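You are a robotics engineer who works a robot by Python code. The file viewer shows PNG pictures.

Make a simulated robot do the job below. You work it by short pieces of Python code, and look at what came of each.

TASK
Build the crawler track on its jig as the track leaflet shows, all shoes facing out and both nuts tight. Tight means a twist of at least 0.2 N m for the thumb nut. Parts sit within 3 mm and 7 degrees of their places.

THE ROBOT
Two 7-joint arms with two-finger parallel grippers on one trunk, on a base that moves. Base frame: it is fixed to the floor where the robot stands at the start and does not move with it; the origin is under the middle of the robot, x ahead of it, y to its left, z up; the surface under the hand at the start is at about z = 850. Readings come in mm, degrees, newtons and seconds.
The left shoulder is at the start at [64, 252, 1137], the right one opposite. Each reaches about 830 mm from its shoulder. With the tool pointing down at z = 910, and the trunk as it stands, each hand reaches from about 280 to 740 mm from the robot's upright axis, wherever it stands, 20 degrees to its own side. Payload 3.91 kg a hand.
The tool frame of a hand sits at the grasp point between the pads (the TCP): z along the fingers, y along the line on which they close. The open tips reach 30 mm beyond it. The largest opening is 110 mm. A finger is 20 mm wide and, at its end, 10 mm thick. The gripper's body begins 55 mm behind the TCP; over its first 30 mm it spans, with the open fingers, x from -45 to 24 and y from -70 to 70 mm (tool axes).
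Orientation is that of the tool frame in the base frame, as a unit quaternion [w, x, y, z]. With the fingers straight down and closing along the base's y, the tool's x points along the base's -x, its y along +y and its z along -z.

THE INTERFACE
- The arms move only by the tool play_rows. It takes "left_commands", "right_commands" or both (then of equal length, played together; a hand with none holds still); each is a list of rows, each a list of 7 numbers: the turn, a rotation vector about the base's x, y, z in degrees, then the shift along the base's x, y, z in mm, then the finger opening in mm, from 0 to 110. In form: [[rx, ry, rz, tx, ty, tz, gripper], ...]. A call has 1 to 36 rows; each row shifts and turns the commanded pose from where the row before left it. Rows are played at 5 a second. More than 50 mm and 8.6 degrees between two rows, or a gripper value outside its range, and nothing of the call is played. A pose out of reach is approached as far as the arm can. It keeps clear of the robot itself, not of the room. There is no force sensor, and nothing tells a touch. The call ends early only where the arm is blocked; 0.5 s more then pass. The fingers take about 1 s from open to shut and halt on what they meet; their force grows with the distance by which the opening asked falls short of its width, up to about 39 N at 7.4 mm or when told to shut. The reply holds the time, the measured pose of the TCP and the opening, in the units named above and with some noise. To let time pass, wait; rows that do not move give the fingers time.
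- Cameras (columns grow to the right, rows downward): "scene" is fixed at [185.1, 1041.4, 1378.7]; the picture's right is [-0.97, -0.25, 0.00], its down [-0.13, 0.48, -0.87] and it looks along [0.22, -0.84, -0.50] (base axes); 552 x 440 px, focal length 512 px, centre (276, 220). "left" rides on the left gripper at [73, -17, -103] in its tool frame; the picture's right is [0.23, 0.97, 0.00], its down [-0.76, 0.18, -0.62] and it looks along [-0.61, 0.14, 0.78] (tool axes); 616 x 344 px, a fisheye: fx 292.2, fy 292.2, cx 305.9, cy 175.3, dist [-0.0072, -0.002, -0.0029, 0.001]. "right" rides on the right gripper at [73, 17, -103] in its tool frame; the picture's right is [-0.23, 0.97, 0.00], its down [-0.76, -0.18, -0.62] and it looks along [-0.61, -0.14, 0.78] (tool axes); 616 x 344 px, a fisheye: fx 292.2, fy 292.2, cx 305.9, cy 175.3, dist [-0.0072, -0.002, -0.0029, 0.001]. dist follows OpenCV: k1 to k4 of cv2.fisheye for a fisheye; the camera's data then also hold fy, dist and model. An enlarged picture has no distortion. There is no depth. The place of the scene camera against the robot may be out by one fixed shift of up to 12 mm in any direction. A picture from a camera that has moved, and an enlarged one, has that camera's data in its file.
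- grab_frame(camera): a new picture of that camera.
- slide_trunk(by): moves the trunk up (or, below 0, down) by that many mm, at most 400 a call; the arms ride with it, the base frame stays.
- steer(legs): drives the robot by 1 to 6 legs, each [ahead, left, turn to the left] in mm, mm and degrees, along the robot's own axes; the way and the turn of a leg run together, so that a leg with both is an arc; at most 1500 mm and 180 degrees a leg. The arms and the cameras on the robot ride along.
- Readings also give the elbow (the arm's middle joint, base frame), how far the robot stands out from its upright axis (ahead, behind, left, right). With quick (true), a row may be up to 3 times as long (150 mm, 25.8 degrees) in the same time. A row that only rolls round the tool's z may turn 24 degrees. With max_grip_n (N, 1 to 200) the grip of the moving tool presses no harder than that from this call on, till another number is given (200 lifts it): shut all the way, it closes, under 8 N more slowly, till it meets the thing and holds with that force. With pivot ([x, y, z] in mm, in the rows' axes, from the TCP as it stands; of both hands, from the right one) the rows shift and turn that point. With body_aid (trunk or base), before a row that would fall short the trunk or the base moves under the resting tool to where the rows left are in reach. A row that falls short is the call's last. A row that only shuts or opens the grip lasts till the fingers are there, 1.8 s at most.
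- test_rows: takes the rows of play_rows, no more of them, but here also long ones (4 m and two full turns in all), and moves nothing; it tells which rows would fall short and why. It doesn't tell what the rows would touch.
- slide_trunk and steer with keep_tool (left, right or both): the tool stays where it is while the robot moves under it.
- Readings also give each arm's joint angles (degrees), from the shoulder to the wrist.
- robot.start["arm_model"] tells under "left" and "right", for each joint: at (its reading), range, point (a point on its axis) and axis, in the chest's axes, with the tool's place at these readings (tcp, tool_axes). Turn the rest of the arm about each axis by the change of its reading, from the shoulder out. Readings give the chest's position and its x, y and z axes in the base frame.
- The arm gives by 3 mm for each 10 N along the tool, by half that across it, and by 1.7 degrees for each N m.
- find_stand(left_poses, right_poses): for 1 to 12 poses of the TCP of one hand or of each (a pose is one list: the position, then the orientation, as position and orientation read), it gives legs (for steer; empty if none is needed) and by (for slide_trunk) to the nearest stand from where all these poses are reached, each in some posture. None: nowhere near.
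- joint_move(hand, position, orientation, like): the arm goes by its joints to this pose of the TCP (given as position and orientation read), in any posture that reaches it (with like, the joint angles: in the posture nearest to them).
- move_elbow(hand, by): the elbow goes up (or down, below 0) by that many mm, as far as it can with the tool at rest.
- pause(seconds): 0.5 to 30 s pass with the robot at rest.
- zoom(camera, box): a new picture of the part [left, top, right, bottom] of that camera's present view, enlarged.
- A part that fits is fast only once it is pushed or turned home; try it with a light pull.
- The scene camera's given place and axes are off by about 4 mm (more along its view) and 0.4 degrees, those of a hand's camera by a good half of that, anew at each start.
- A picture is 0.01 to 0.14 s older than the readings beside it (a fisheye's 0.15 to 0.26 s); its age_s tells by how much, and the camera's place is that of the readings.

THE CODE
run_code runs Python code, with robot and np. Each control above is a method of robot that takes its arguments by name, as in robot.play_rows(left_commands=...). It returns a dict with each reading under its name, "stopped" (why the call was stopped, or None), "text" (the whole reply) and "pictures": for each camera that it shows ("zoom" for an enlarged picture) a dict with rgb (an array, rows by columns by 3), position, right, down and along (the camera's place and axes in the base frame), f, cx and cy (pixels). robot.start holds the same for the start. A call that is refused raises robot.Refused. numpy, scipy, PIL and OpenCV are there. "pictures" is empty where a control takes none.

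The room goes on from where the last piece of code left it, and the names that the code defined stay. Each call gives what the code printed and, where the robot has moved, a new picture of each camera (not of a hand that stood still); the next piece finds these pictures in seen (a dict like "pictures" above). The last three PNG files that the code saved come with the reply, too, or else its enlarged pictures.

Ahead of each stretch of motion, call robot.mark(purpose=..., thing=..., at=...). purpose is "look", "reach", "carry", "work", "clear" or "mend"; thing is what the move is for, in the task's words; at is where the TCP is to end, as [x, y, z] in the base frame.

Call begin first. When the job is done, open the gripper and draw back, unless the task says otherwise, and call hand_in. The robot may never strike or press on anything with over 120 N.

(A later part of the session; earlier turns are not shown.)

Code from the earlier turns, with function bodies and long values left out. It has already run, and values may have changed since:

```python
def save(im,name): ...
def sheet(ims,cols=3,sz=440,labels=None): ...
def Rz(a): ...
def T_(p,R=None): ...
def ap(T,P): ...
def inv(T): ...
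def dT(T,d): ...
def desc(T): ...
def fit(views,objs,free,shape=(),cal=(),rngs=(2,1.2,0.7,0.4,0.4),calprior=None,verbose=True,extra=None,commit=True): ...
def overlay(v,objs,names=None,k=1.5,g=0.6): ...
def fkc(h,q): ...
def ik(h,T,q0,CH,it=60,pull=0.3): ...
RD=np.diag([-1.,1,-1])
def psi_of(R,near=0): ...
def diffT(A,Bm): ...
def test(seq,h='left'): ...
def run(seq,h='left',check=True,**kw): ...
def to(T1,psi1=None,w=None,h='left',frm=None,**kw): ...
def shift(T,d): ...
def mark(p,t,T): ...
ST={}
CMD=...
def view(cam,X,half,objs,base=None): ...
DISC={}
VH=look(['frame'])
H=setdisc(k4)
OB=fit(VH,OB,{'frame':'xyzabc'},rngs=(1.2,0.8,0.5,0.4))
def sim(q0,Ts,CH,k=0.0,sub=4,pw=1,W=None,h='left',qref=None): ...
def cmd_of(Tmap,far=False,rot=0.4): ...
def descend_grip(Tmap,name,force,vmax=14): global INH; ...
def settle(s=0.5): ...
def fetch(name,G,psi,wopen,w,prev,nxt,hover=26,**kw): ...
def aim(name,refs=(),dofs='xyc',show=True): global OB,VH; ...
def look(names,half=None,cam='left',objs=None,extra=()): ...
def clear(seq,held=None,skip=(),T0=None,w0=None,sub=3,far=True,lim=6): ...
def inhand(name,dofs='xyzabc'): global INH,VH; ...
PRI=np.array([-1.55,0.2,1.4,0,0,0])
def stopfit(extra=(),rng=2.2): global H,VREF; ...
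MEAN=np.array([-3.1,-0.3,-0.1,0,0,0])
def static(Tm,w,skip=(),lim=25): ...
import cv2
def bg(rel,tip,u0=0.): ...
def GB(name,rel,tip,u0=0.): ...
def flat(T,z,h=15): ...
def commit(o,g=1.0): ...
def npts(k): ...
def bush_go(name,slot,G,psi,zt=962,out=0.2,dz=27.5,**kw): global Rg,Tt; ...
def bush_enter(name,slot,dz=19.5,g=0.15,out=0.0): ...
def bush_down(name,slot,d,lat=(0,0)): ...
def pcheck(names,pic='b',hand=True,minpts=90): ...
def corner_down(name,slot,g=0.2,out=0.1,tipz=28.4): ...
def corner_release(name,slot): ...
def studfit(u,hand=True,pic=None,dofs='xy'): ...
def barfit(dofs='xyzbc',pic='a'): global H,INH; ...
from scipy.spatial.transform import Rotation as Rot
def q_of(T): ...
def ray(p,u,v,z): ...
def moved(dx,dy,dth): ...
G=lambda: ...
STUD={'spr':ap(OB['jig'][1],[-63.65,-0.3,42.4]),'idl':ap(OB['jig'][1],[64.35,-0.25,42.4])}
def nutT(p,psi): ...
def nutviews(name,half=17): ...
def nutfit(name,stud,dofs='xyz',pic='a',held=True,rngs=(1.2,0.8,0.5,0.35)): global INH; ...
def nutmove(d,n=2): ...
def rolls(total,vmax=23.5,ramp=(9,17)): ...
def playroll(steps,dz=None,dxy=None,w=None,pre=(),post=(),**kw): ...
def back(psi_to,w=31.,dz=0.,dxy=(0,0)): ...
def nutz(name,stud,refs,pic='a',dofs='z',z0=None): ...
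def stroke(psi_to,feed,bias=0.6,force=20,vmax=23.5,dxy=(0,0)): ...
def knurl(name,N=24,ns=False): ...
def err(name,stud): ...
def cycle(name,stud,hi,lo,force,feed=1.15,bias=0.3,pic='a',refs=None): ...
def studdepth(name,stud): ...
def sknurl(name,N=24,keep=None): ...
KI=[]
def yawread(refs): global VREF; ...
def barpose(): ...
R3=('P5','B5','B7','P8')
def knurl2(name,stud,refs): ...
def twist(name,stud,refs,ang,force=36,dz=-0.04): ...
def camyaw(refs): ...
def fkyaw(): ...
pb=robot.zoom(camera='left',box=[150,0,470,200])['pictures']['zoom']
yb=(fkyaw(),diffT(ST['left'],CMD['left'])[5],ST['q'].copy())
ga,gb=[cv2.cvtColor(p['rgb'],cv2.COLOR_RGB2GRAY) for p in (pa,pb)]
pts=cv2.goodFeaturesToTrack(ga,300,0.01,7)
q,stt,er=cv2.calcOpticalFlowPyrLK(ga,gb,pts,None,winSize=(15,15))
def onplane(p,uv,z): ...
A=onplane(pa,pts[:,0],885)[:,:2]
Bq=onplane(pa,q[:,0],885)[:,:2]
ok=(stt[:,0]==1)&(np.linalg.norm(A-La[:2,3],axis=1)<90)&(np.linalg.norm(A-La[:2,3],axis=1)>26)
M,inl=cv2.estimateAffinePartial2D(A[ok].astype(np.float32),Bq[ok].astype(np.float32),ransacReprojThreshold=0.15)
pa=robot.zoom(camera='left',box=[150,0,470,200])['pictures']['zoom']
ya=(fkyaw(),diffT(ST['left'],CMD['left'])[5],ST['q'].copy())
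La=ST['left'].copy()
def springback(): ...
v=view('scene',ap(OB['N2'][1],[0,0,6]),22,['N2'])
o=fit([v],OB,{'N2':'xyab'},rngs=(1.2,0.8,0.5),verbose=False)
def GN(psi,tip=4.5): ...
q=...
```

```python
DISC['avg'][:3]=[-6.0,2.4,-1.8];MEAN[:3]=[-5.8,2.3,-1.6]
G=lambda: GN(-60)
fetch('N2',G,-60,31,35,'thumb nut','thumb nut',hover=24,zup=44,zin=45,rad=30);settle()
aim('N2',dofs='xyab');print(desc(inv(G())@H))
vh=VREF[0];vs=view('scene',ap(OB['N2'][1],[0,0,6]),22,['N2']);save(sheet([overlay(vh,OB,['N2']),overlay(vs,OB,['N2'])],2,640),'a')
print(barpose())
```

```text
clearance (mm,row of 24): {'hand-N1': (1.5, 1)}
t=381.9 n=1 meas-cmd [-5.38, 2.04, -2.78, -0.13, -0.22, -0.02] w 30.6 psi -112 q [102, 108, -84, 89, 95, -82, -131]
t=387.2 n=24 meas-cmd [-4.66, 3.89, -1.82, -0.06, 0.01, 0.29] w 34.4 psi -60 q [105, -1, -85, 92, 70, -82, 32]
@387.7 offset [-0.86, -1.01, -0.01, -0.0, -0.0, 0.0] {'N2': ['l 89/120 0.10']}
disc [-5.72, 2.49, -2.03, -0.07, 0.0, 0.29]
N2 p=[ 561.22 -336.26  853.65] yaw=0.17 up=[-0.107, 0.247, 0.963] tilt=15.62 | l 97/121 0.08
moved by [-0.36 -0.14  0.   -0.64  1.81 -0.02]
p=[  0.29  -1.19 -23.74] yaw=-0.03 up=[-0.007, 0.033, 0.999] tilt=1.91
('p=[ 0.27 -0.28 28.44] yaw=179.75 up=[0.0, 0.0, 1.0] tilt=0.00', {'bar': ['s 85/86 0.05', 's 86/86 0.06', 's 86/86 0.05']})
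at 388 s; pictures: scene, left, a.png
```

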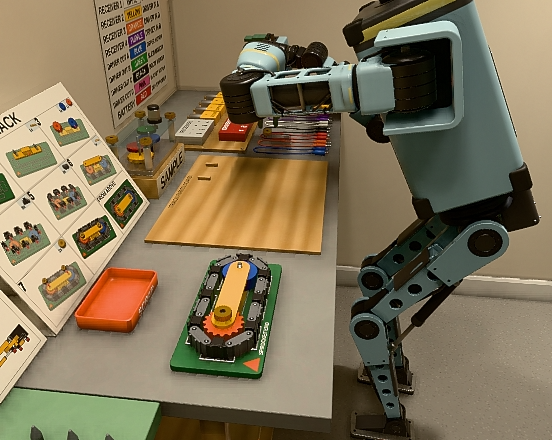

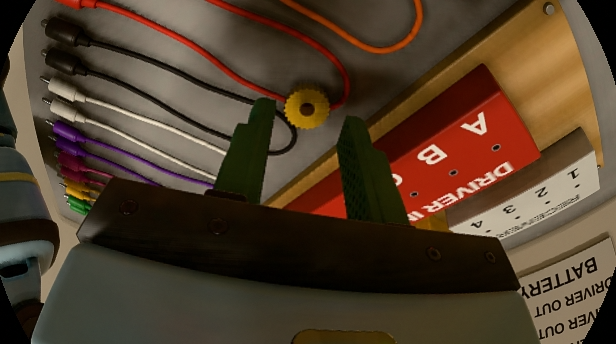

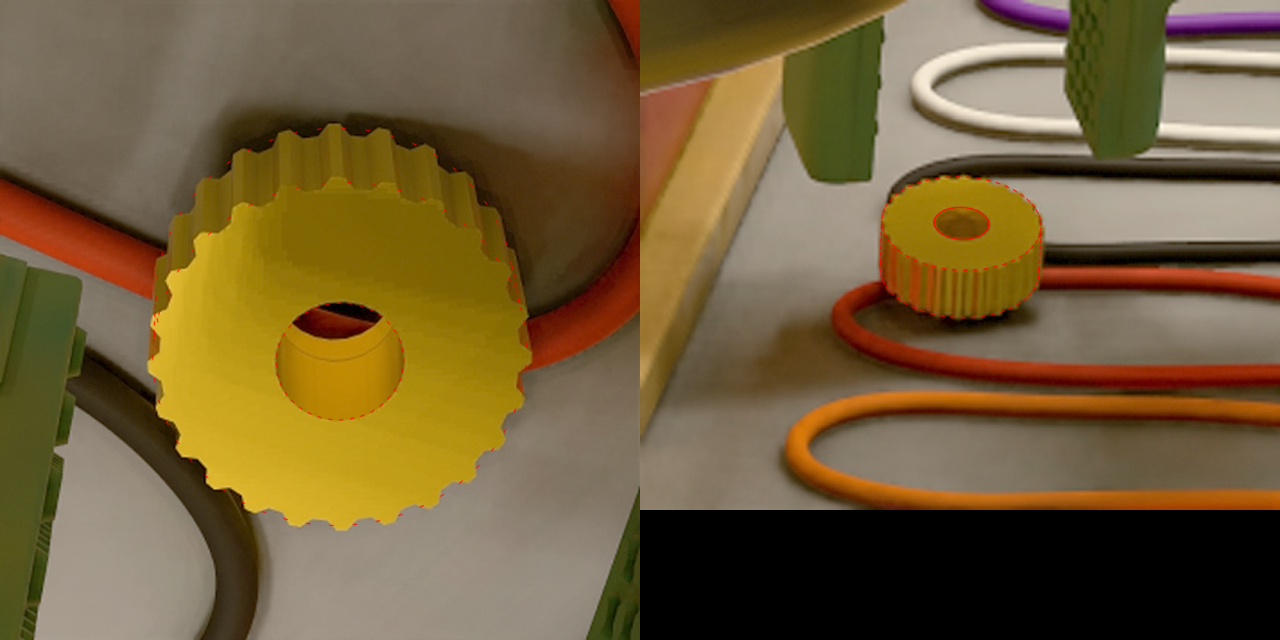

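```python
o=fit([VREF[0],vs],OB,{'N2':'xyab'},rngs=(0.8,0.5,0.35),verbose=False);print(desc(o['N2'][1]),fit.info);OB['N2']=o['N2']
p2s,im=studfit(64,False);print(ap(inv(OB['jig'][1]),STUD['idl']).round(2))
descend_grip(GN(-60,4.3),'N2',20,vmax=9);print(ST['w'])
o=inhand('N2','xyab')
vs=view('scene',ap(OB['N2'][1],[0,0,6]),22,['N2'])
save(sheet([overlay(x,o) for x in VH]+[overlay(vs,OB,['N2'])]+im,3,520),'a')
```

```text
p=[ 561.29 -336.29  853.65] yaw=0.18 up=[-0.118, 0.248, 0.961] tilt=15.96 {'N2': ['l 110/121 0.10', 's 105/123 0.09']}
64 stud top in jig [64.48 -0.46 42.45] {'frame': ['s 22/22 0.02']}
[64.35 -0.25 42.4 ]
t=389.6 n=5 meas-cmd [-4.97, 3.35, -2.35, -0.14, -0.16, 0.17] w 24.8 psi -60 q [103, -2, -86, 89, 69, -79, 30]
24.8
in hand p=[ 0.74 -0.11 34.09] yaw=120.81 up=[-0.041, -0.011, -0.999] tilt=177.55 | change [ 0.74 -0.11 -0.21 -0.64  2.36  0.13] {'N2': ['l 90/99 0.07']}
at 390 s; pictures: scene, left, a.png
```

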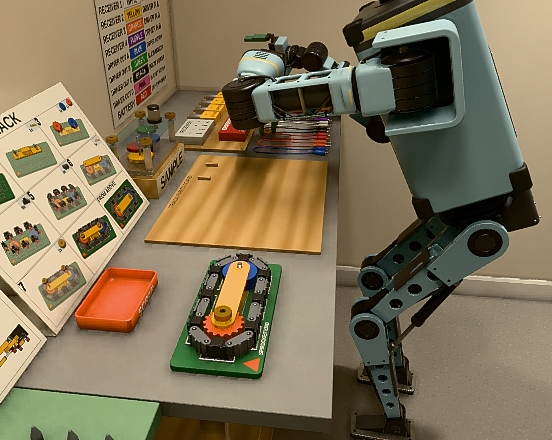

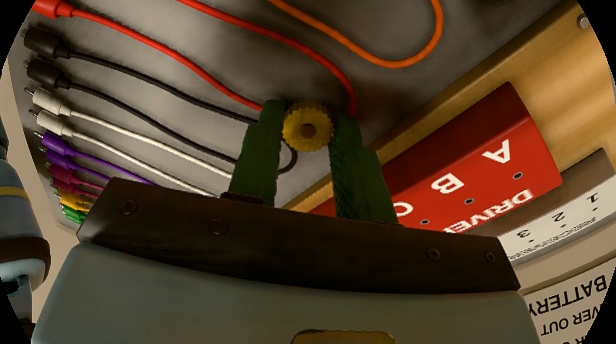

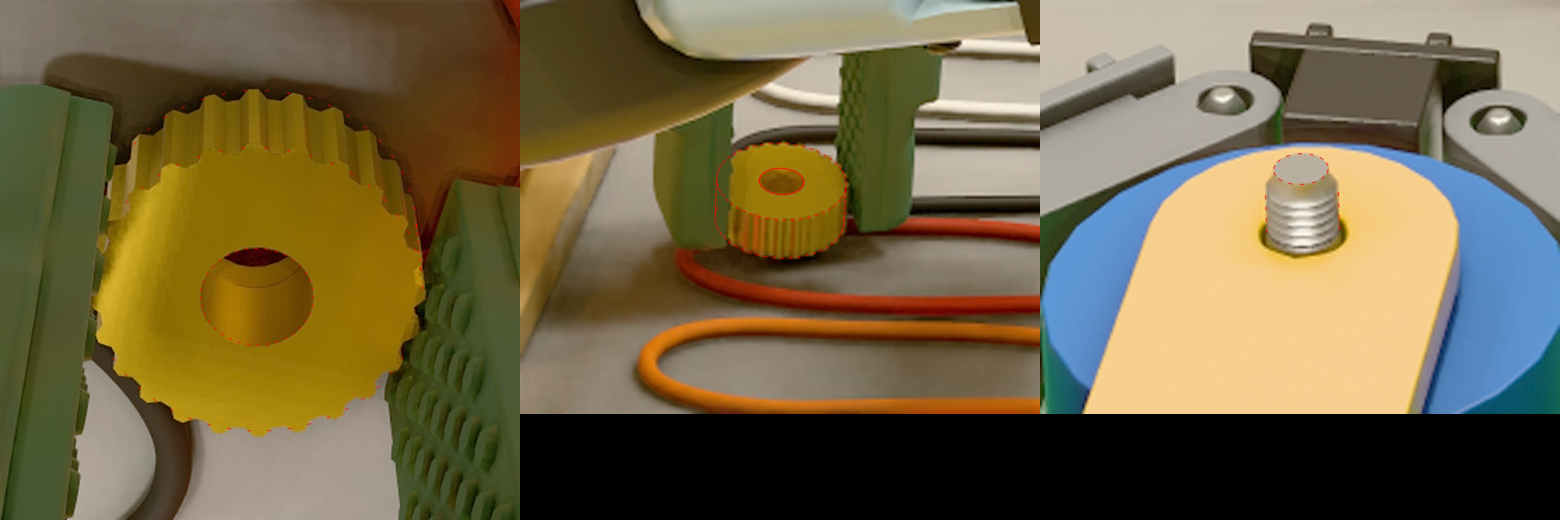

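```python
INH=T_([0.3,-0.1,34.2],inv(T_([0,0,0],RD))[:3,:3])
STUD['idl']=ap(OB['jig'][1],[64.4,-0.42,42.4])
Tt=nutT(STUD['idl'],135);T0=CMD['left']
Tc=cmd_of(shift(Tt,[0,0,5])@inv(INH),far=True)
seq=to(Tc,135,via=[T0[:3,3]-T0[:3,2]*85,Tc[:3,3]+[0,0,26]],rad=(50,20),r0=40,r1=40,vend=3)
c=clear(seq,'N2');test(seq);print(len(seq))
qs=sim(ST['q'],[s[0] for s in seq],ST['CH'],k=0.01,pw=3,sub=2);print(qs[::5].round(0),qs[-1].round(0))
```

```text
clearance (mm,row of 30): {'part-table': (5.0, 1)}
30
[[104.  -2. -85.  88.  70. -80.  29.]
 [107.  16. -77. 112.  78. -91.  57.]
 [104.  37. -72. 128.  84. -95.  93.]
 [101.  61. -67. 137.  90. -95. 120.]
 [ 99.  85. -65. 136.  95. -92. 137.]
 [ 96. 103. -67. 126.  96. -89. 151.]] [ 94. 109. -73. 114.  95. -82. 140.]
at 390 s; pictures: scene
```

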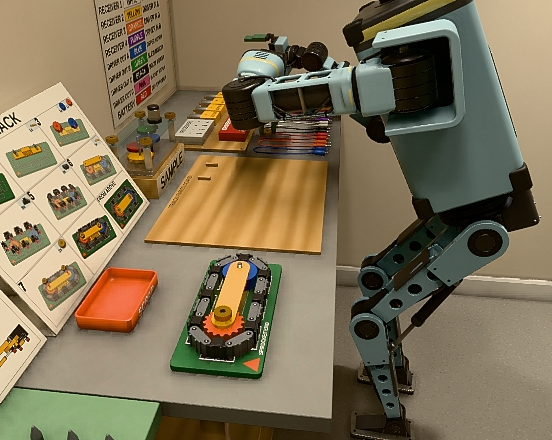

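```python
v1=T0[:3,3]-T0[:3,2]*85
seq=to(Tc,135,via=[v1,np.array([540,110,971.]),Tc[:3,3]+[0,0,26]],rad=(50,200,20),r0=40,r1=40,vend=3)
c=clear(seq,'N2');qs=sim(ST['q'],[s[0] for s in seq],ST['CH'],k=0.01,pw=3,sub=2);print(qs.max(0).round(0),qs[-1].round(0))
assert min(v[0] for v in c.values())>3
mark('carry','thumb nut',shift(Tc,[0,0,-7]));run(seq);settle()
OB['N2']=('nut',dT(ST['left'],PRI)@INH)
R4=('P2','B3','B8','P4','P3')
stopfit(R4,rng=3);vv=nutfit('N2','idl',rngs=(2,1.2,0.8,0.5,0.35));I0=INH.copy();vv=nutfit('N2','idl','xyzab',pic='b');INH=I0;OB['N2']=('nut',H@INH)
```

```text
clearance (mm,row of 31): {'part-table': (5.0, 1)}
[109. 109. -66. 127.  96. -80. 151.] [ 95. 109. -74. 114.  95. -83. 140.]
t=396.9 n=31 meas-cmd [-2.11, 4.37, -3.95, -0.06, 0.15, 0.08] w 24.8 psi 135 q [93, 110, -73, 114, 95, -82, 140]
@397.4 offset [-3.03, -1.08, 1.19, 0.03, 0.03, 0.11] disc [-5.14, 3.29, -2.86, 0.01, 0.29, 0.08] {'jig': ['l 5/23 0.35', 'l 7/19 0.37', 'l 2/11 0.29'], 'P2': ['l 96/122 0.13'], 'B3': ['l 102/157 0.17'], 'B8': ['l 89/124 0.13'], 'P4': ['l 114/136 0.09'], 'P3': ['l 7/8 0.17']}
nut rel stud top [0.38 1.19 3.53] up [ 0.01 -0.    1.  ] | in hand [-0.13 -0.1  34.61] {'N2': ['l 84/98 0.09', 's 83/87 0.09']}
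nut rel stud top [0.38 1.18 3.53] up [ 0.01 -0.    1.  ] | in hand [-0.12 -0.1  34.61] {'N2': ['l 88/98 0.07', 's 80/87 0.08']}
at 397 s; pictures: scene, left, a.png, b.png
```

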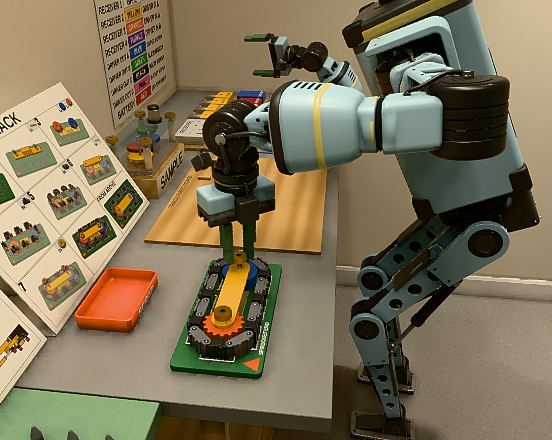

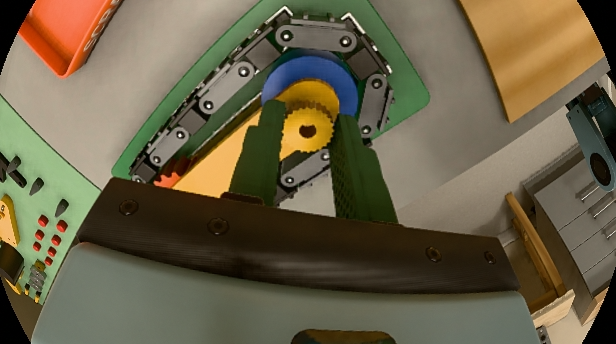

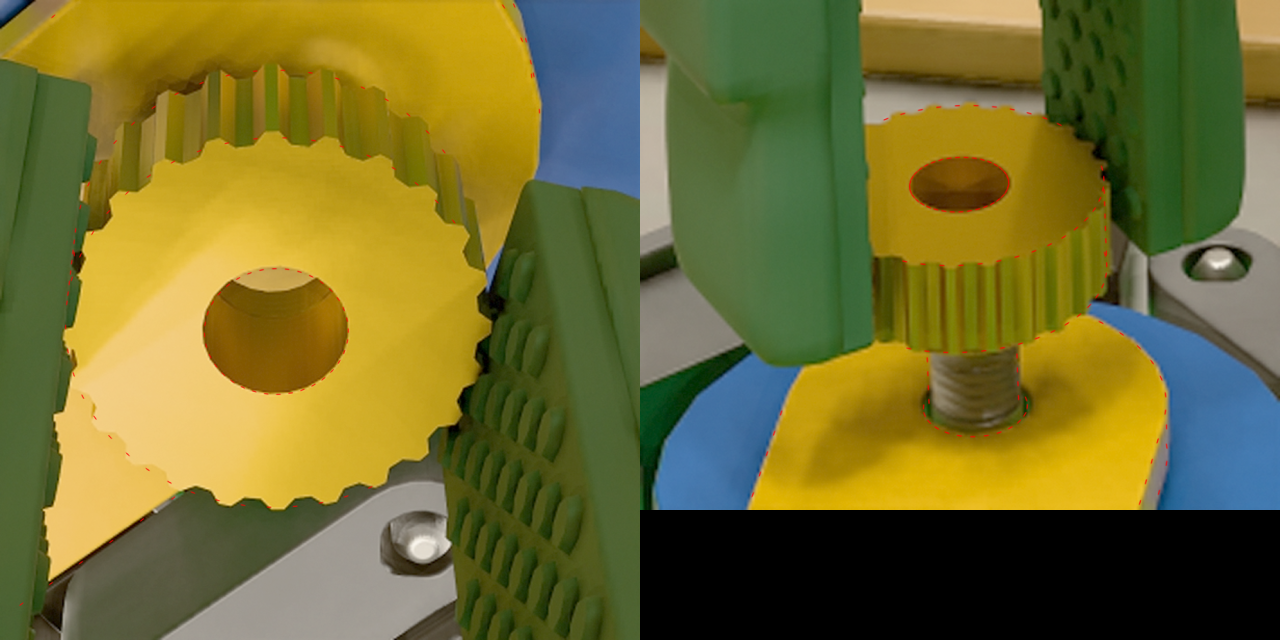

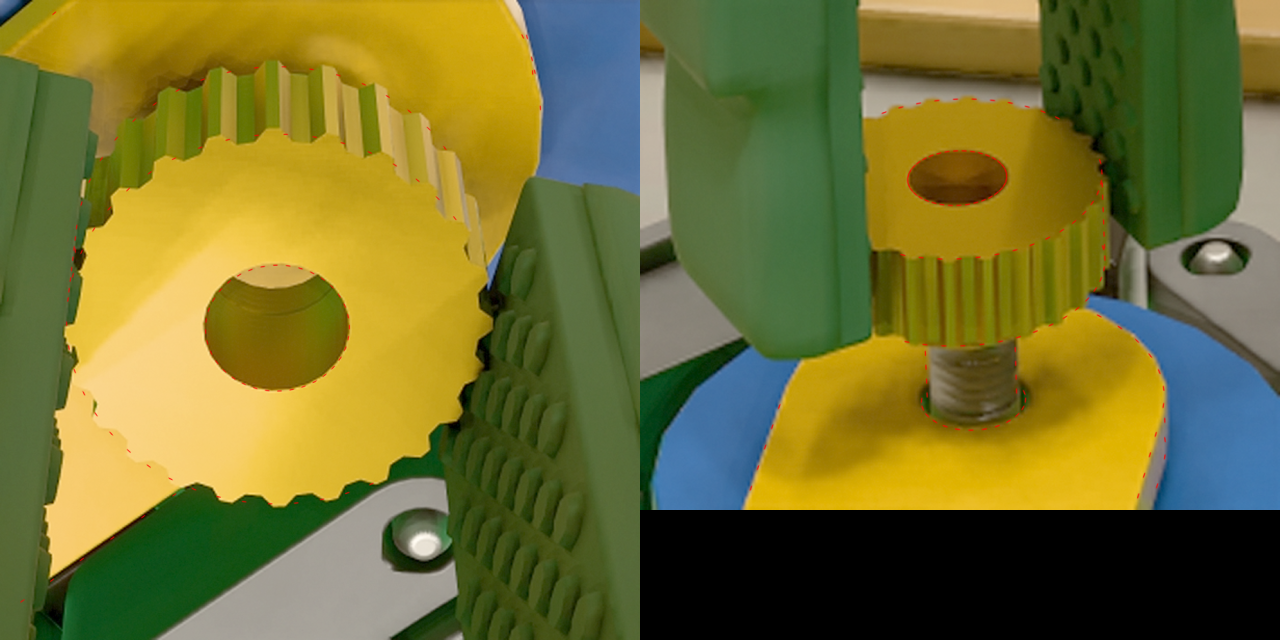

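```python
e=OB['N2'][1][:3,3]-STUD['idl']
Tc=CMD['left'];run([(shift(Tc,[-0.8*e[0],-0.8*e[1],-d]),0.) for d in (1.0,3.0,5.0,6.3)],check=False);settle()
stopfit(R4);vv=nutfit('N2','idl',rngs=(2,1.2,0.8,0.5,0.35))
```

```text
t=398.5 n=4 meas-cmd [-5.11, 2.53, -2.05, -0.06, 0.15, -0.03] w 24.8 psi 135 q [93, 110, -74, 114, 95, -81, 140]
@399.0 offset [-0.56, 0.35, 0.56, 0.05, 0.02, 0.11] disc [-5.67, 2.87, -1.59, -0.02, 0.17, 0.08] {'jig': ['l 5/24 0.38', 'l 5/19 0.41', 'l 3/13 0.32'], 'P2': ['l 97/125 0.14'], 'B3': ['l 105/158 0.19'], 'B8': ['l 76/107 0.15'], 'P4': ['l 113/137 0.08'], 'P3': ['l 8/8 0.09']}
nut rel stud top [-0.35 -0.23 -1.48] up [0. 0. 1.] | in hand [-0.08 -0.09 34.59] {'N2': ['l 81/97 0.10', 's 81/87 0.06']}
at 399 s; pictures: scene, left, a.png
```

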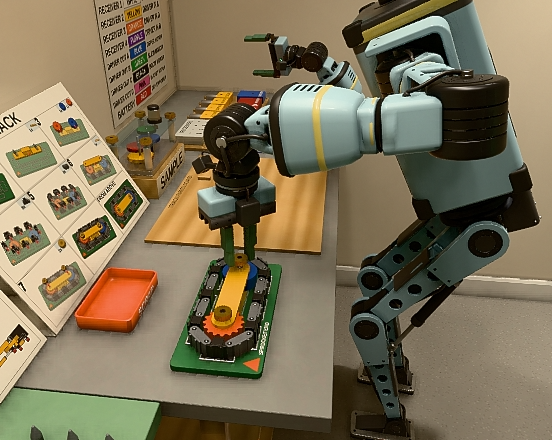

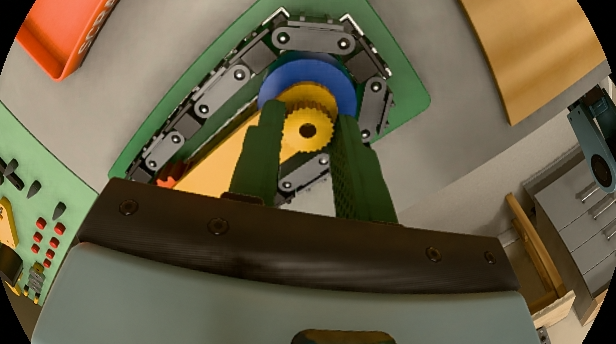

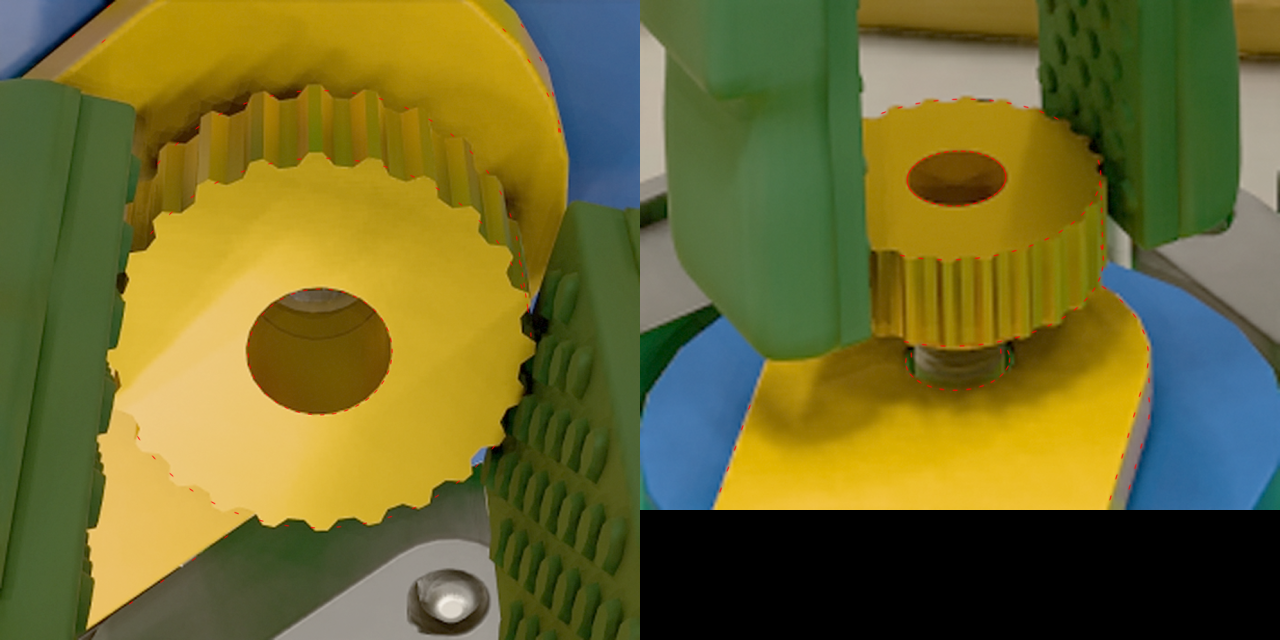

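```python
mark('work','thumb nut',shift(CMD['left'],[0,0,-2]))
st=rolls(-298,21);dz=st/360*1.25;dz[:2]-=0.55
dxy=np.zeros((len(st),2));dxy[0]=[0.2,0.15]
playroll(st,dz,dxy);settle()
vv=nutz('N2','idl',('P4','B4','B3','P2'),z0=-2.9,dofs='xyz');print('depth',studdepth('N2','idl'))
```

```text
t 402.6 stopped None meas-cmd [-5.51, 1.98, -2.32, 0.02, -0.11, -0.09] w 24.8 psi -163 q [96.5, 109.8, -77.1, 114.3, 93.6, -81.3, -158.1]
@403.1 offset [-0.16, 0.58, 1.68, 0.04, 0.01, 0.1] disc [-5.67, 2.56, -0.64, 0.06, -0.1, 0.0] {'jig': ['l 13/22 0.19', 'l 3/10 0.30', 'l 13/24 0.20', 'l 8/14 0.23'], 'tri': ['l 5/5 0.09', 'l 5/5 0.05'], 'P4': ['l 108/137 0.09'], 'B4': ['l 51/136 0.32'], 'B3': ['l 141/164 0.15'], 'P2': ['l 18/53 0.30']}
nut rel stud top [ 0.05 -0.23 -2.44] up [0. 0. 1.] | in hand [ 0.11 -0.21 34.37] {'N2': ['l 89/98 0.05', 's 23/35 0.08']}
tool axis rel stud [-0.01 -0.48] tips over bar 10.7
depth 5.9
at 403 s; pictures: scene, left, a.png
```

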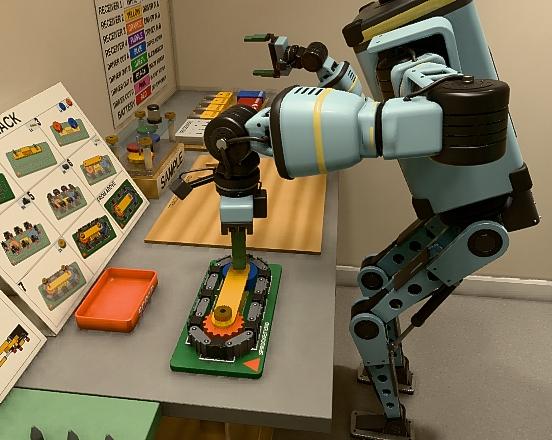

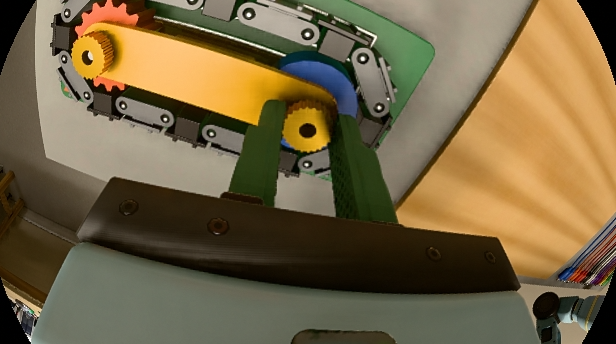

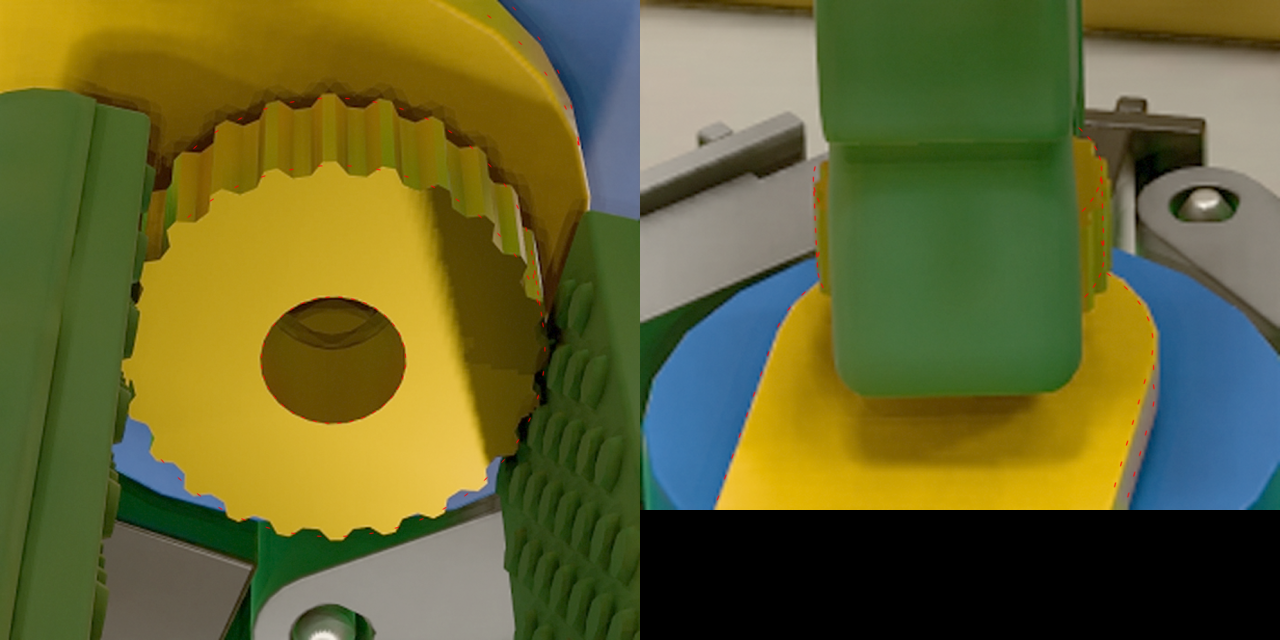

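```python
back(153,dz=0.0);settle()
vv=nutz('N2','idl',R4,z0=-2.5,dofs='xyz')
for i in range(2):
    z0=OB['N2'][1][2,3]-STUD['idl'][2]
    assert z0>-6.0 and np.hypot(*(ap(H,[0,0,26])-STUD['idl'])[:2])<1.8
    cycle('N2','idl',153,-163,20,feed=1.1,bias=0.4,pic='ab'[i],refs=R4)
```

```text
t 407.2 stopped None meas-cmd [-5.31, 1.98, -2.72, -0.2, 0.16, 0.4] w 31.4 psi 153 q [93.6, 109.8, -75.2, 114.0, 94.4, -80.5, 158.2]
@407.7 offset [-1.77, -0.25, 1.62, 0.05, 0.02, 0.11] disc [-5.58, 2.73, -2.19, -0.23, 0.32, 0.29] {'jig': ['l 18/30 0.20', 'l 5/11 0.40', 'l 12/26 0.32', 'l 11/18 0.18'], 'P2': ['l 94/129 0.17'], 'B3': ['l 107/165 0.16'], 'B8': ['l 40/60 0.17'], 'P4': ['l 117/143 0.10'], 'P3': ['l 26/40 0.23']}
nut rel stud top [ 0.16 -0.32 -3.67] up [0. 0. 1.] | in hand [ 0.21 -0.28 34.04] {'N2': ['l 90/121 0.12', 's 62/81 0.12']}
tool axis rel stud [-0.11 -0.44] tips over bar 9.2
t 411.7 stopped None meas-cmd [-4.41, 2.08, -2.62, -0.21, -0.15, -0.09] w 25.3 psi -163 q [97.7, 109.5, -78.7, 114.1, 93.1, -81.1, -158.2]
t 415.7 stopped None meas-cmd [-5.11, 3.18, -2.81, -0.06, 0.25, 0.29] w 31.1 psi 153 q [93.1, 109.7, -75.3, 114.0, 94.1, -79.9, 158.1]
@416.2 offset [-0.66, 0.13, 1.06, 0.07, 0.01, 0.11] disc [-5.67, 3.31, -1.75, 0.03, 0.37, 0.18] {'jig': ['l 25/30 0.11', 'l 5/12 0.38', 'l 19/26 0.12', 'l 16/18 0.08'], 'P2': ['l 87/129 0.12'], 'B3': ['l 104/165 0.17'], 'B8': ['l 45/64 0.12'], 'P4': ['l 123/143 0.11'], 'P3': ['l 22/38 0.23']}
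nut rel stud top [ 0.13 -0.32 -4.76] up [0. 0. 1.] | in hand [ 0.62  0.34 33.36] {'N2': ['l 107/121 0.09', 's 70/81 0.06']}
tool axis rel stud [-0.22  0.26] tips over bar 7.4
knurl (np.float64(12.63), np.float64(9.46), np.float64(11.2))
t 420.4 stopped None meas-cmd [-4.51, 3.18, -2.11, -0.03, 0.23, 0.14] w 25.3 psi -163 q [95.4, 109.8, -76.7, 114.2, 93.7, -80.7, -158.1]
t 424.3 stopped None meas-cmd [-5.81, 3.18, -3.01, -0.08, 0.14, 0.29] w 31.3 psi 153 q [93.3, 109.9, -75.8, 114.2, 93.9, -79.5, 158.2]
@424.8 offset [-0.51, -0.2, 1.31, 0.06, 0.03, 0.11] disc [-6.11, 2.87, -1.6, 0.09, 0.14, 0.29] {'jig': ['l 24/30 0.11', 'l 6/11 0.22', 'l 20/26 0.14', 'l 15/17 0.10'], 'P2': ['l 90/129 0.13'], 'B3': ['l 105/165 0.17'], 'B8': ['l 49/61 0.11'], 'P4': ['l 118/143 0.10'], 'P3': ['l 26/40 0.20']}
nut rel stud top [-0.03  0.09 -5.84] up [0. 0. 1.] | in hand [ 0.39 -0.45 32.8 ] {'N2': ['l 106/121 0.09', 's 65/77 0.05']}
tool axis rel stud [-0.56 -0.15] tips over bar 5.8
knurl (np.float64(11.89), np.float64(8.6), np.float64(10.1))
at 425 s; pictures: scene, left, a.png, b.png
```

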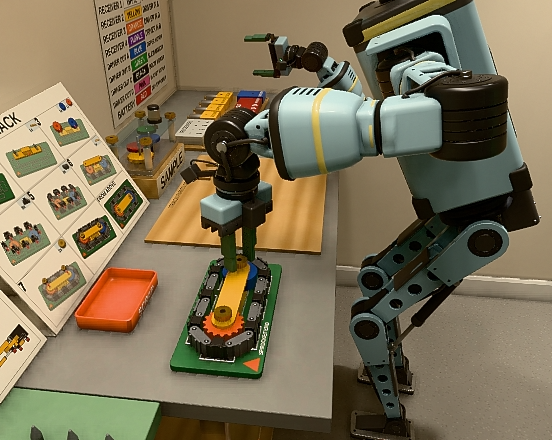

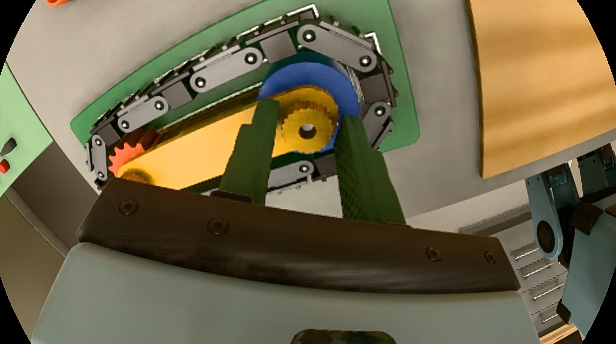

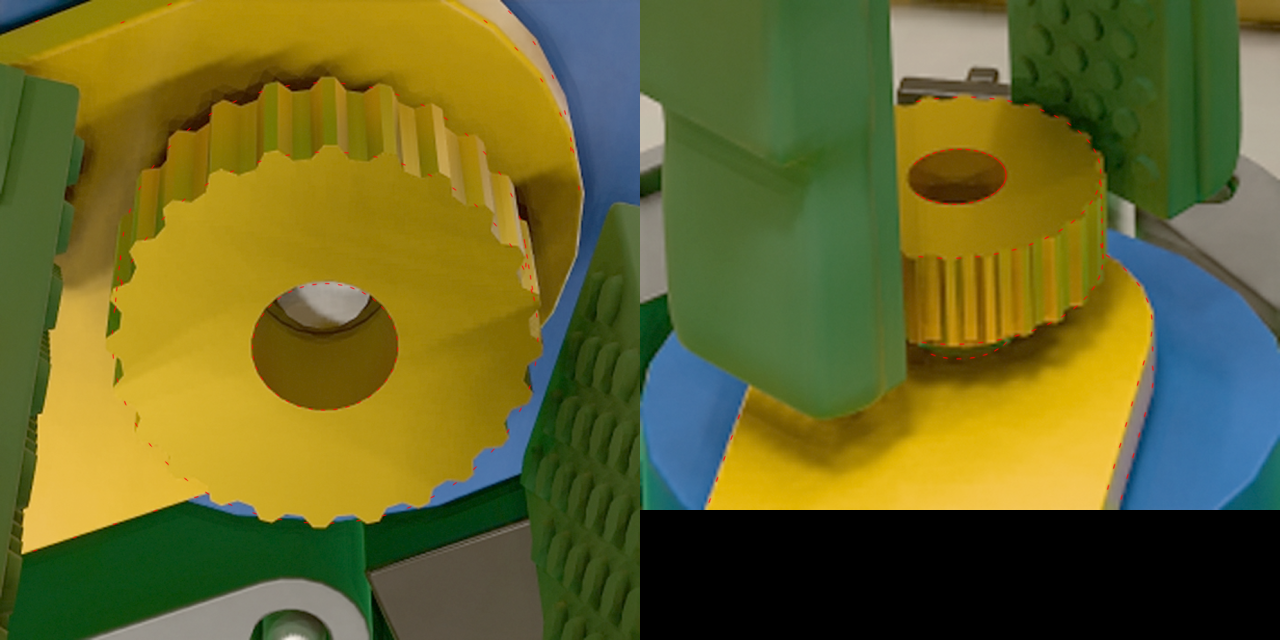

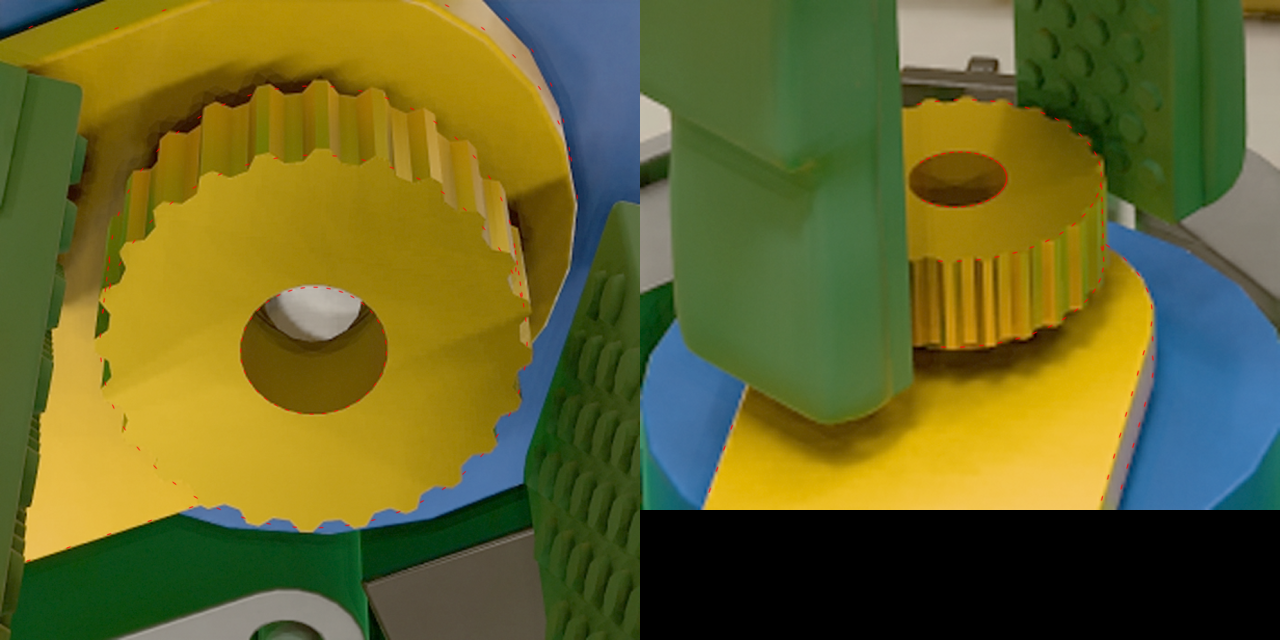

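```python
cycle('N2','idl',153,-163,20,feed=1.1,bias=0.3,pic='a',refs=R4);print('depth',studdepth('N2','idl'))
```

```text
t 428.9 stopped None meas-cmd [-6.11, 2.98, -2.51, 0.1, 0.13, 0.14] w 25.3 psi -163 q [96.7, 109.6, -78.3, 114.3, 93.1, -80.5, -157.9]
t 432.9 stopped None meas-cmd [-6.01, 2.48, -2.85, -0.06, 0.25, 0.4] w 31.2 psi 153 q [91.3, 110.1, -74.1, 114.3, 94.4, -79.0, 158.3]
@433.4 offset [-1.11, -0.1, 0.64, 0.06, 0.02, 0.1] disc [-6.22, 2.48, -1.81, 0.11, 0.25, 0.27] {'jig': ['l 17/29 0.20', 'l 4/11 0.26', 'l 10/25 0.36', 'l 10/18 0.20'], 'P2': ['l 97/129 0.16'], 'B3': ['l 109/165 0.17'], 'B8': ['l 37/60 0.17'], 'P4': ['l 122/143 0.09'], 'P3': ['l 29/41 0.19']}
nut rel stud top [ 0.09 -0.01 -6.93] up [0. 0. 1.] | in hand [ 0.52 -0.83 32.21] {'N2': ['l 98/120 0.08', 's 63/74 0.08']}
tool axis rel stud [-0.71 -0.53] tips over bar 4.1
knurl (np.float64(11.29), np.float64(8.01), np.float64(9.0))
depth 4.9
at 433 s; pictures: scene, a.png
```

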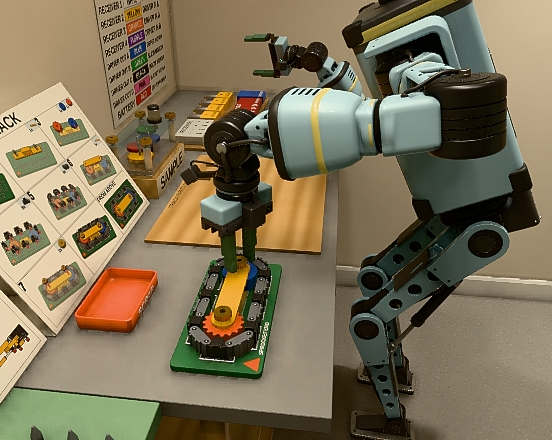

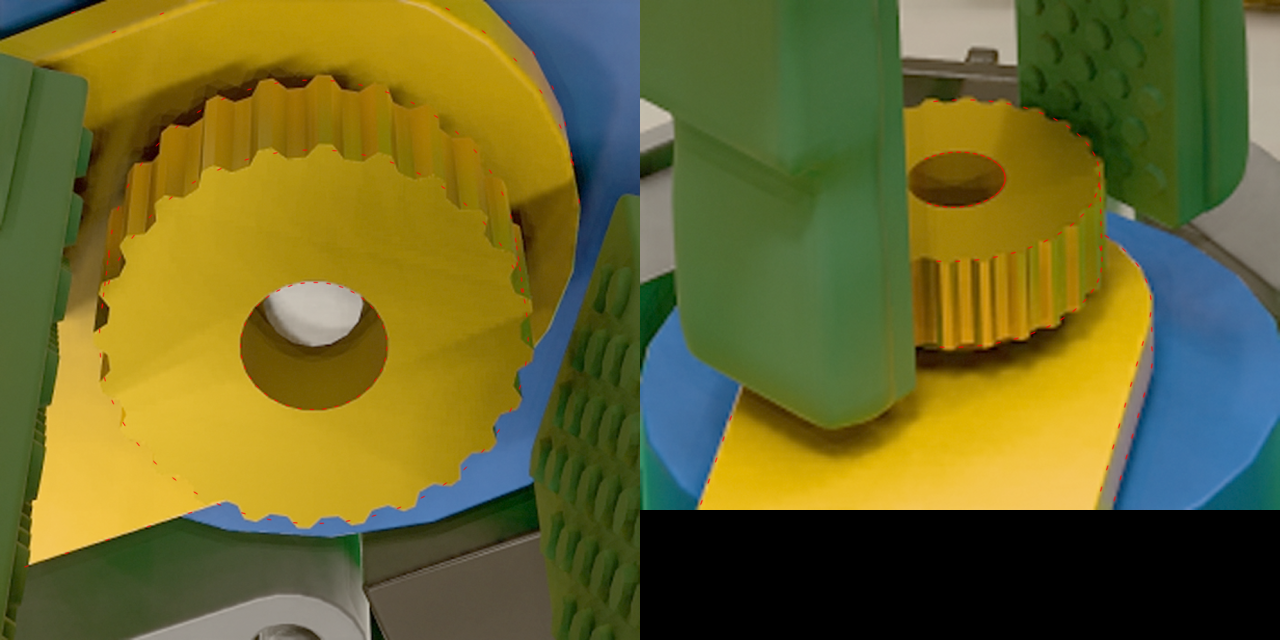

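```python
R5=('P4','B4','P3','B2')
stroke(-50,0.7,0.1,force=200,dxy=(0.5,0.35));settle()
k=knurl2('N2','idl',R5);print('give',diffT(ST['left'],CMD['left']).round(2),DISC['d'][5].round(2),k,'depth',studdepth('N2','idl'))
vv=nutfit('N2','idl','xyz',held=False)
```

```text
t 436.5 stopped None meas-cmd [-4.21, 2.23, -3.05, 0.01, -0.26, 0.1] w 24.7 psi -50 q [95.2, 109.7, -77.5, 114.2, 93.4, -79.5, -45.0]
@437.0 offset [-1.85, -0.05, 2.27, 0.03, -0.06, -0.04] disc [-6.06, 2.18, -0.78, 0.03, -0.32, -0.09] {'jig': ['l 3/13 0.36', 'l 9/24 0.34'], 'P4': ['l 4/12 0.37'], 'B4': ['l 105/121 0.08'], 'P3': ['l 89/122 0.09'], 'B2': ['l 115/142 0.13']}
nut rel stud top [ 0.18 -0.76 -7.93] up [0. 0. 1.] | in hand [-0.15 -0.21 33.45] {'N2': ['l 67/97 0.15', 's 74/88 0.08']}
tool axis rel stud [ 0.2  -0.52] tips over bar 4.3
give [-4.21  2.23 -3.05  0.01 -0.26 -0.05] -0.09 (np.float64(6.75), np.float64(1.2)) depth 3.7
nut rel stud top [ 0.18 -0.75 -7.9 ] up [0. 0. 1.] | in hand [-0.14 -0.2  33.42] {'N2': ['l 69/97 0.15', 's 76/88 0.08']}
at 437 s; pictures: scene, left, a.png
```

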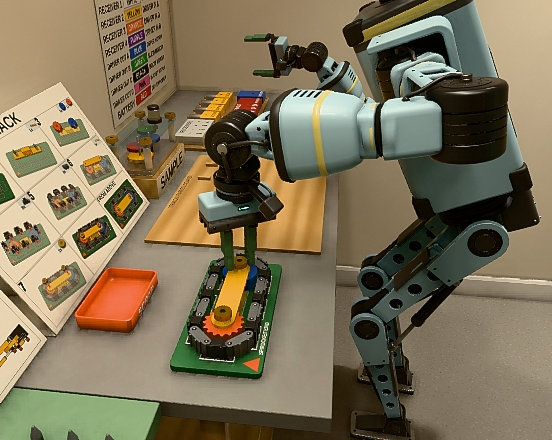

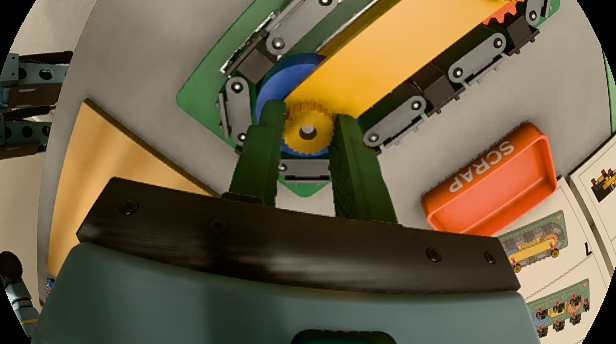

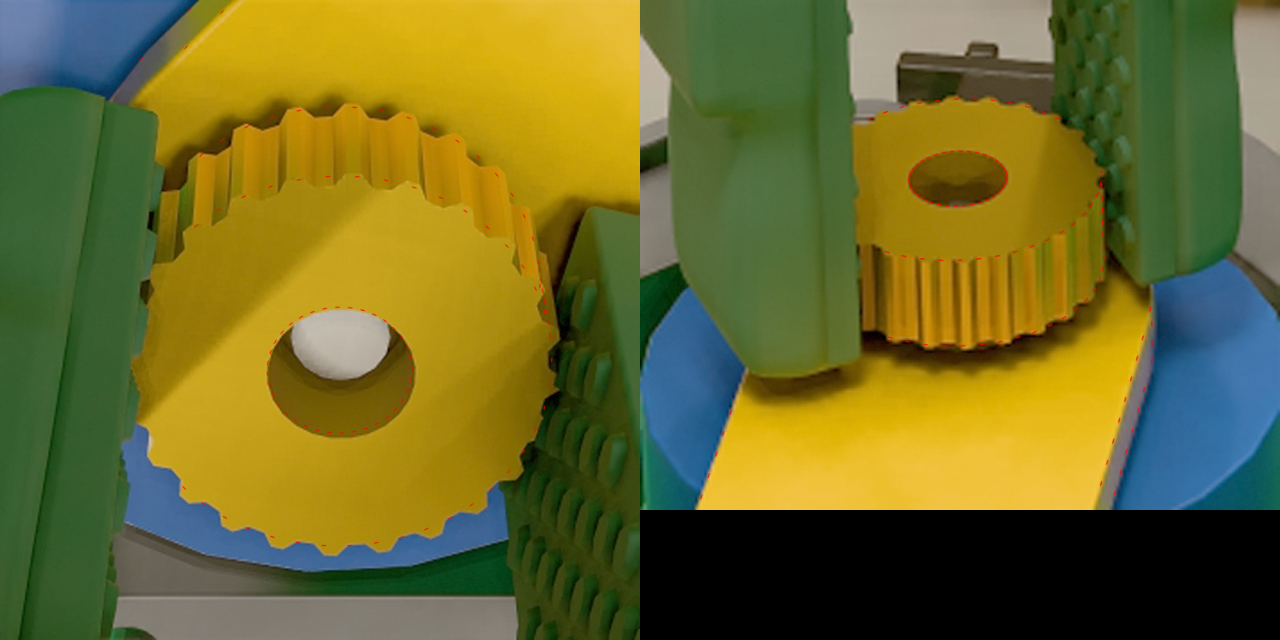

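```python
gv=[]
for k in range(3):
    playroll([-8.,-10,-10,-7],np.ones(4)*-0.025,w=0.);settle()
    g=0.5*(fkyaw()+diffT(ST['left'],CMD['left'])[5]);gv.append(g);print('give %.2f'%g,ST['q'][6],sknurl('N2',keep=KI))
    if g>0.42: break
pa=robot.zoom(camera='left',box=[150,0,470,200])['pictures']['zoom'];ya=(fkyaw(),diffT(ST['left'],CMD['left'])[5],ST['q'].copy());La=ST['left'].copy()
vv=nutz('N2','idl',('P4','B4','P6','B3'),dofs='xyz');print('depth',studdepth('N2','idl'),barpose())
```

```text
t 438.1 stopped None meas-cmd [-4.31, 2.63, -3.15, 0.08, -0.08, 0.51] w 24.6 psi -85 q [95.1, 109.8, -77.1, 114.3, 93.5, -79.7, -79.7]
give 0.39 -79.8 (np.float64(10.35), np.float64(5.3))
t 439.8 stopped None meas-cmd [-5.21, 3.13, -3.15, -0.1, -0.06, 0.41] w 24.4 psi -120 q [97.2, 109.2, -79.6, 113.8, 92.7, -80.1, -114.7]
give 0.38 -114.7 (np.float64(5.91), np.float64(2.0))
t 441.4 stopped None meas-cmd [-4.71, 2.93, -3.05, 0.0, 0.0, 0.65] w 24.5 psi -155 q [97.2, 109.2, -79.1, 113.9, 92.9, -80.4, -149.3]
give 0.58 -149.4 (np.float64(2.87), np.float64(0.2))
@441.9 offset [-0.39, -0.29, 1.76, -0.01, 0.02, 0.05] disc [-5.1, 2.64, -1.29, -0.01, 0.02, 0.59] {'jig': ['l 1/21 0.37', 'l 2/26 0.38', 'l 1/10 0.39'], 'tri': ['l 7/7 0.06', 'l 7/7 0.05'], 'P4': ['l 87/130 0.14'], 'B4': ['l 63/134 0.28'], 'P6': ['l 40/83 0.26'], 'B3': ['l 139/156 0.14']}
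nut rel stud top [ 0.4  -0.16 -7.1 ] up [0. 0. 1.] | in hand [-0.58 -0.18 31.81] {'N2': ['l 75/95 0.07', 's 18/23 0.13']}
tool axis rel stud [ 1.01 -0.08] tips over bar 3.5
depth 6.85 ('p=[ 0.29 -0.28 28.44] yaw=179.66 up=[0.0, 0.0, 1.0] tilt=0.00', {'bar': ['s 85/86 0.05', 's 86/86 0.06', 's 57/61 0.06']})
at 442 s; pictures: scene, left, a.png
```

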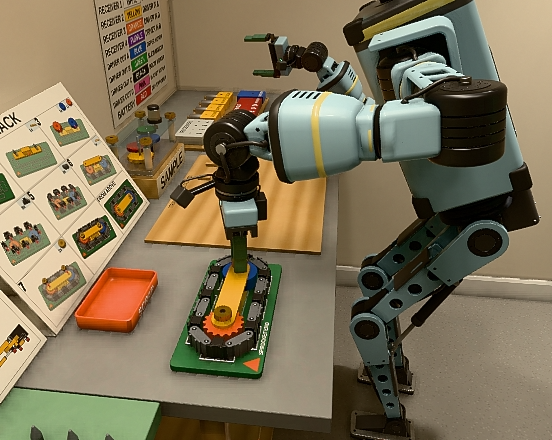

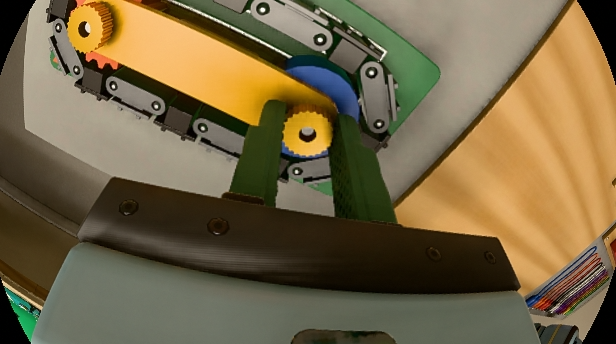

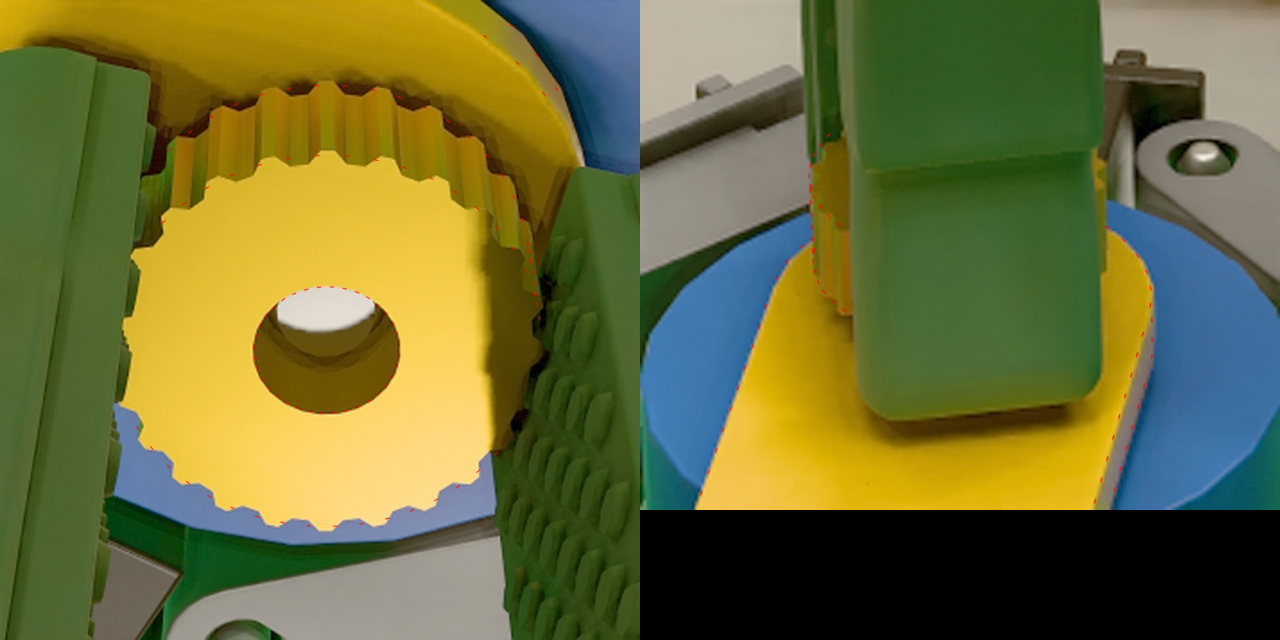

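```python
springback()
```

```text
t 442.5 stopped None meas-cmd [-4.71, 2.93, -3.05, -0.22, -0.05, 0.07] w 30.6 psi -155 q [97.1, 109.2, -79.1, 113.9, 92.8, -80.4, -149.9]
give loaded [0.62 0.54] [  97.1  109.2  -79.1  113.9   92.8  -80.4 -149.4] free [0.02 0.07] [  97.1  109.2  -79.1  113.9   92.8  -80.4 -150. ]
world turned in the picture by 0.575 103 149 shift [-0.02 -0.  ]
at 443 s; pictures: scene, left, 2879_zoom.png
```

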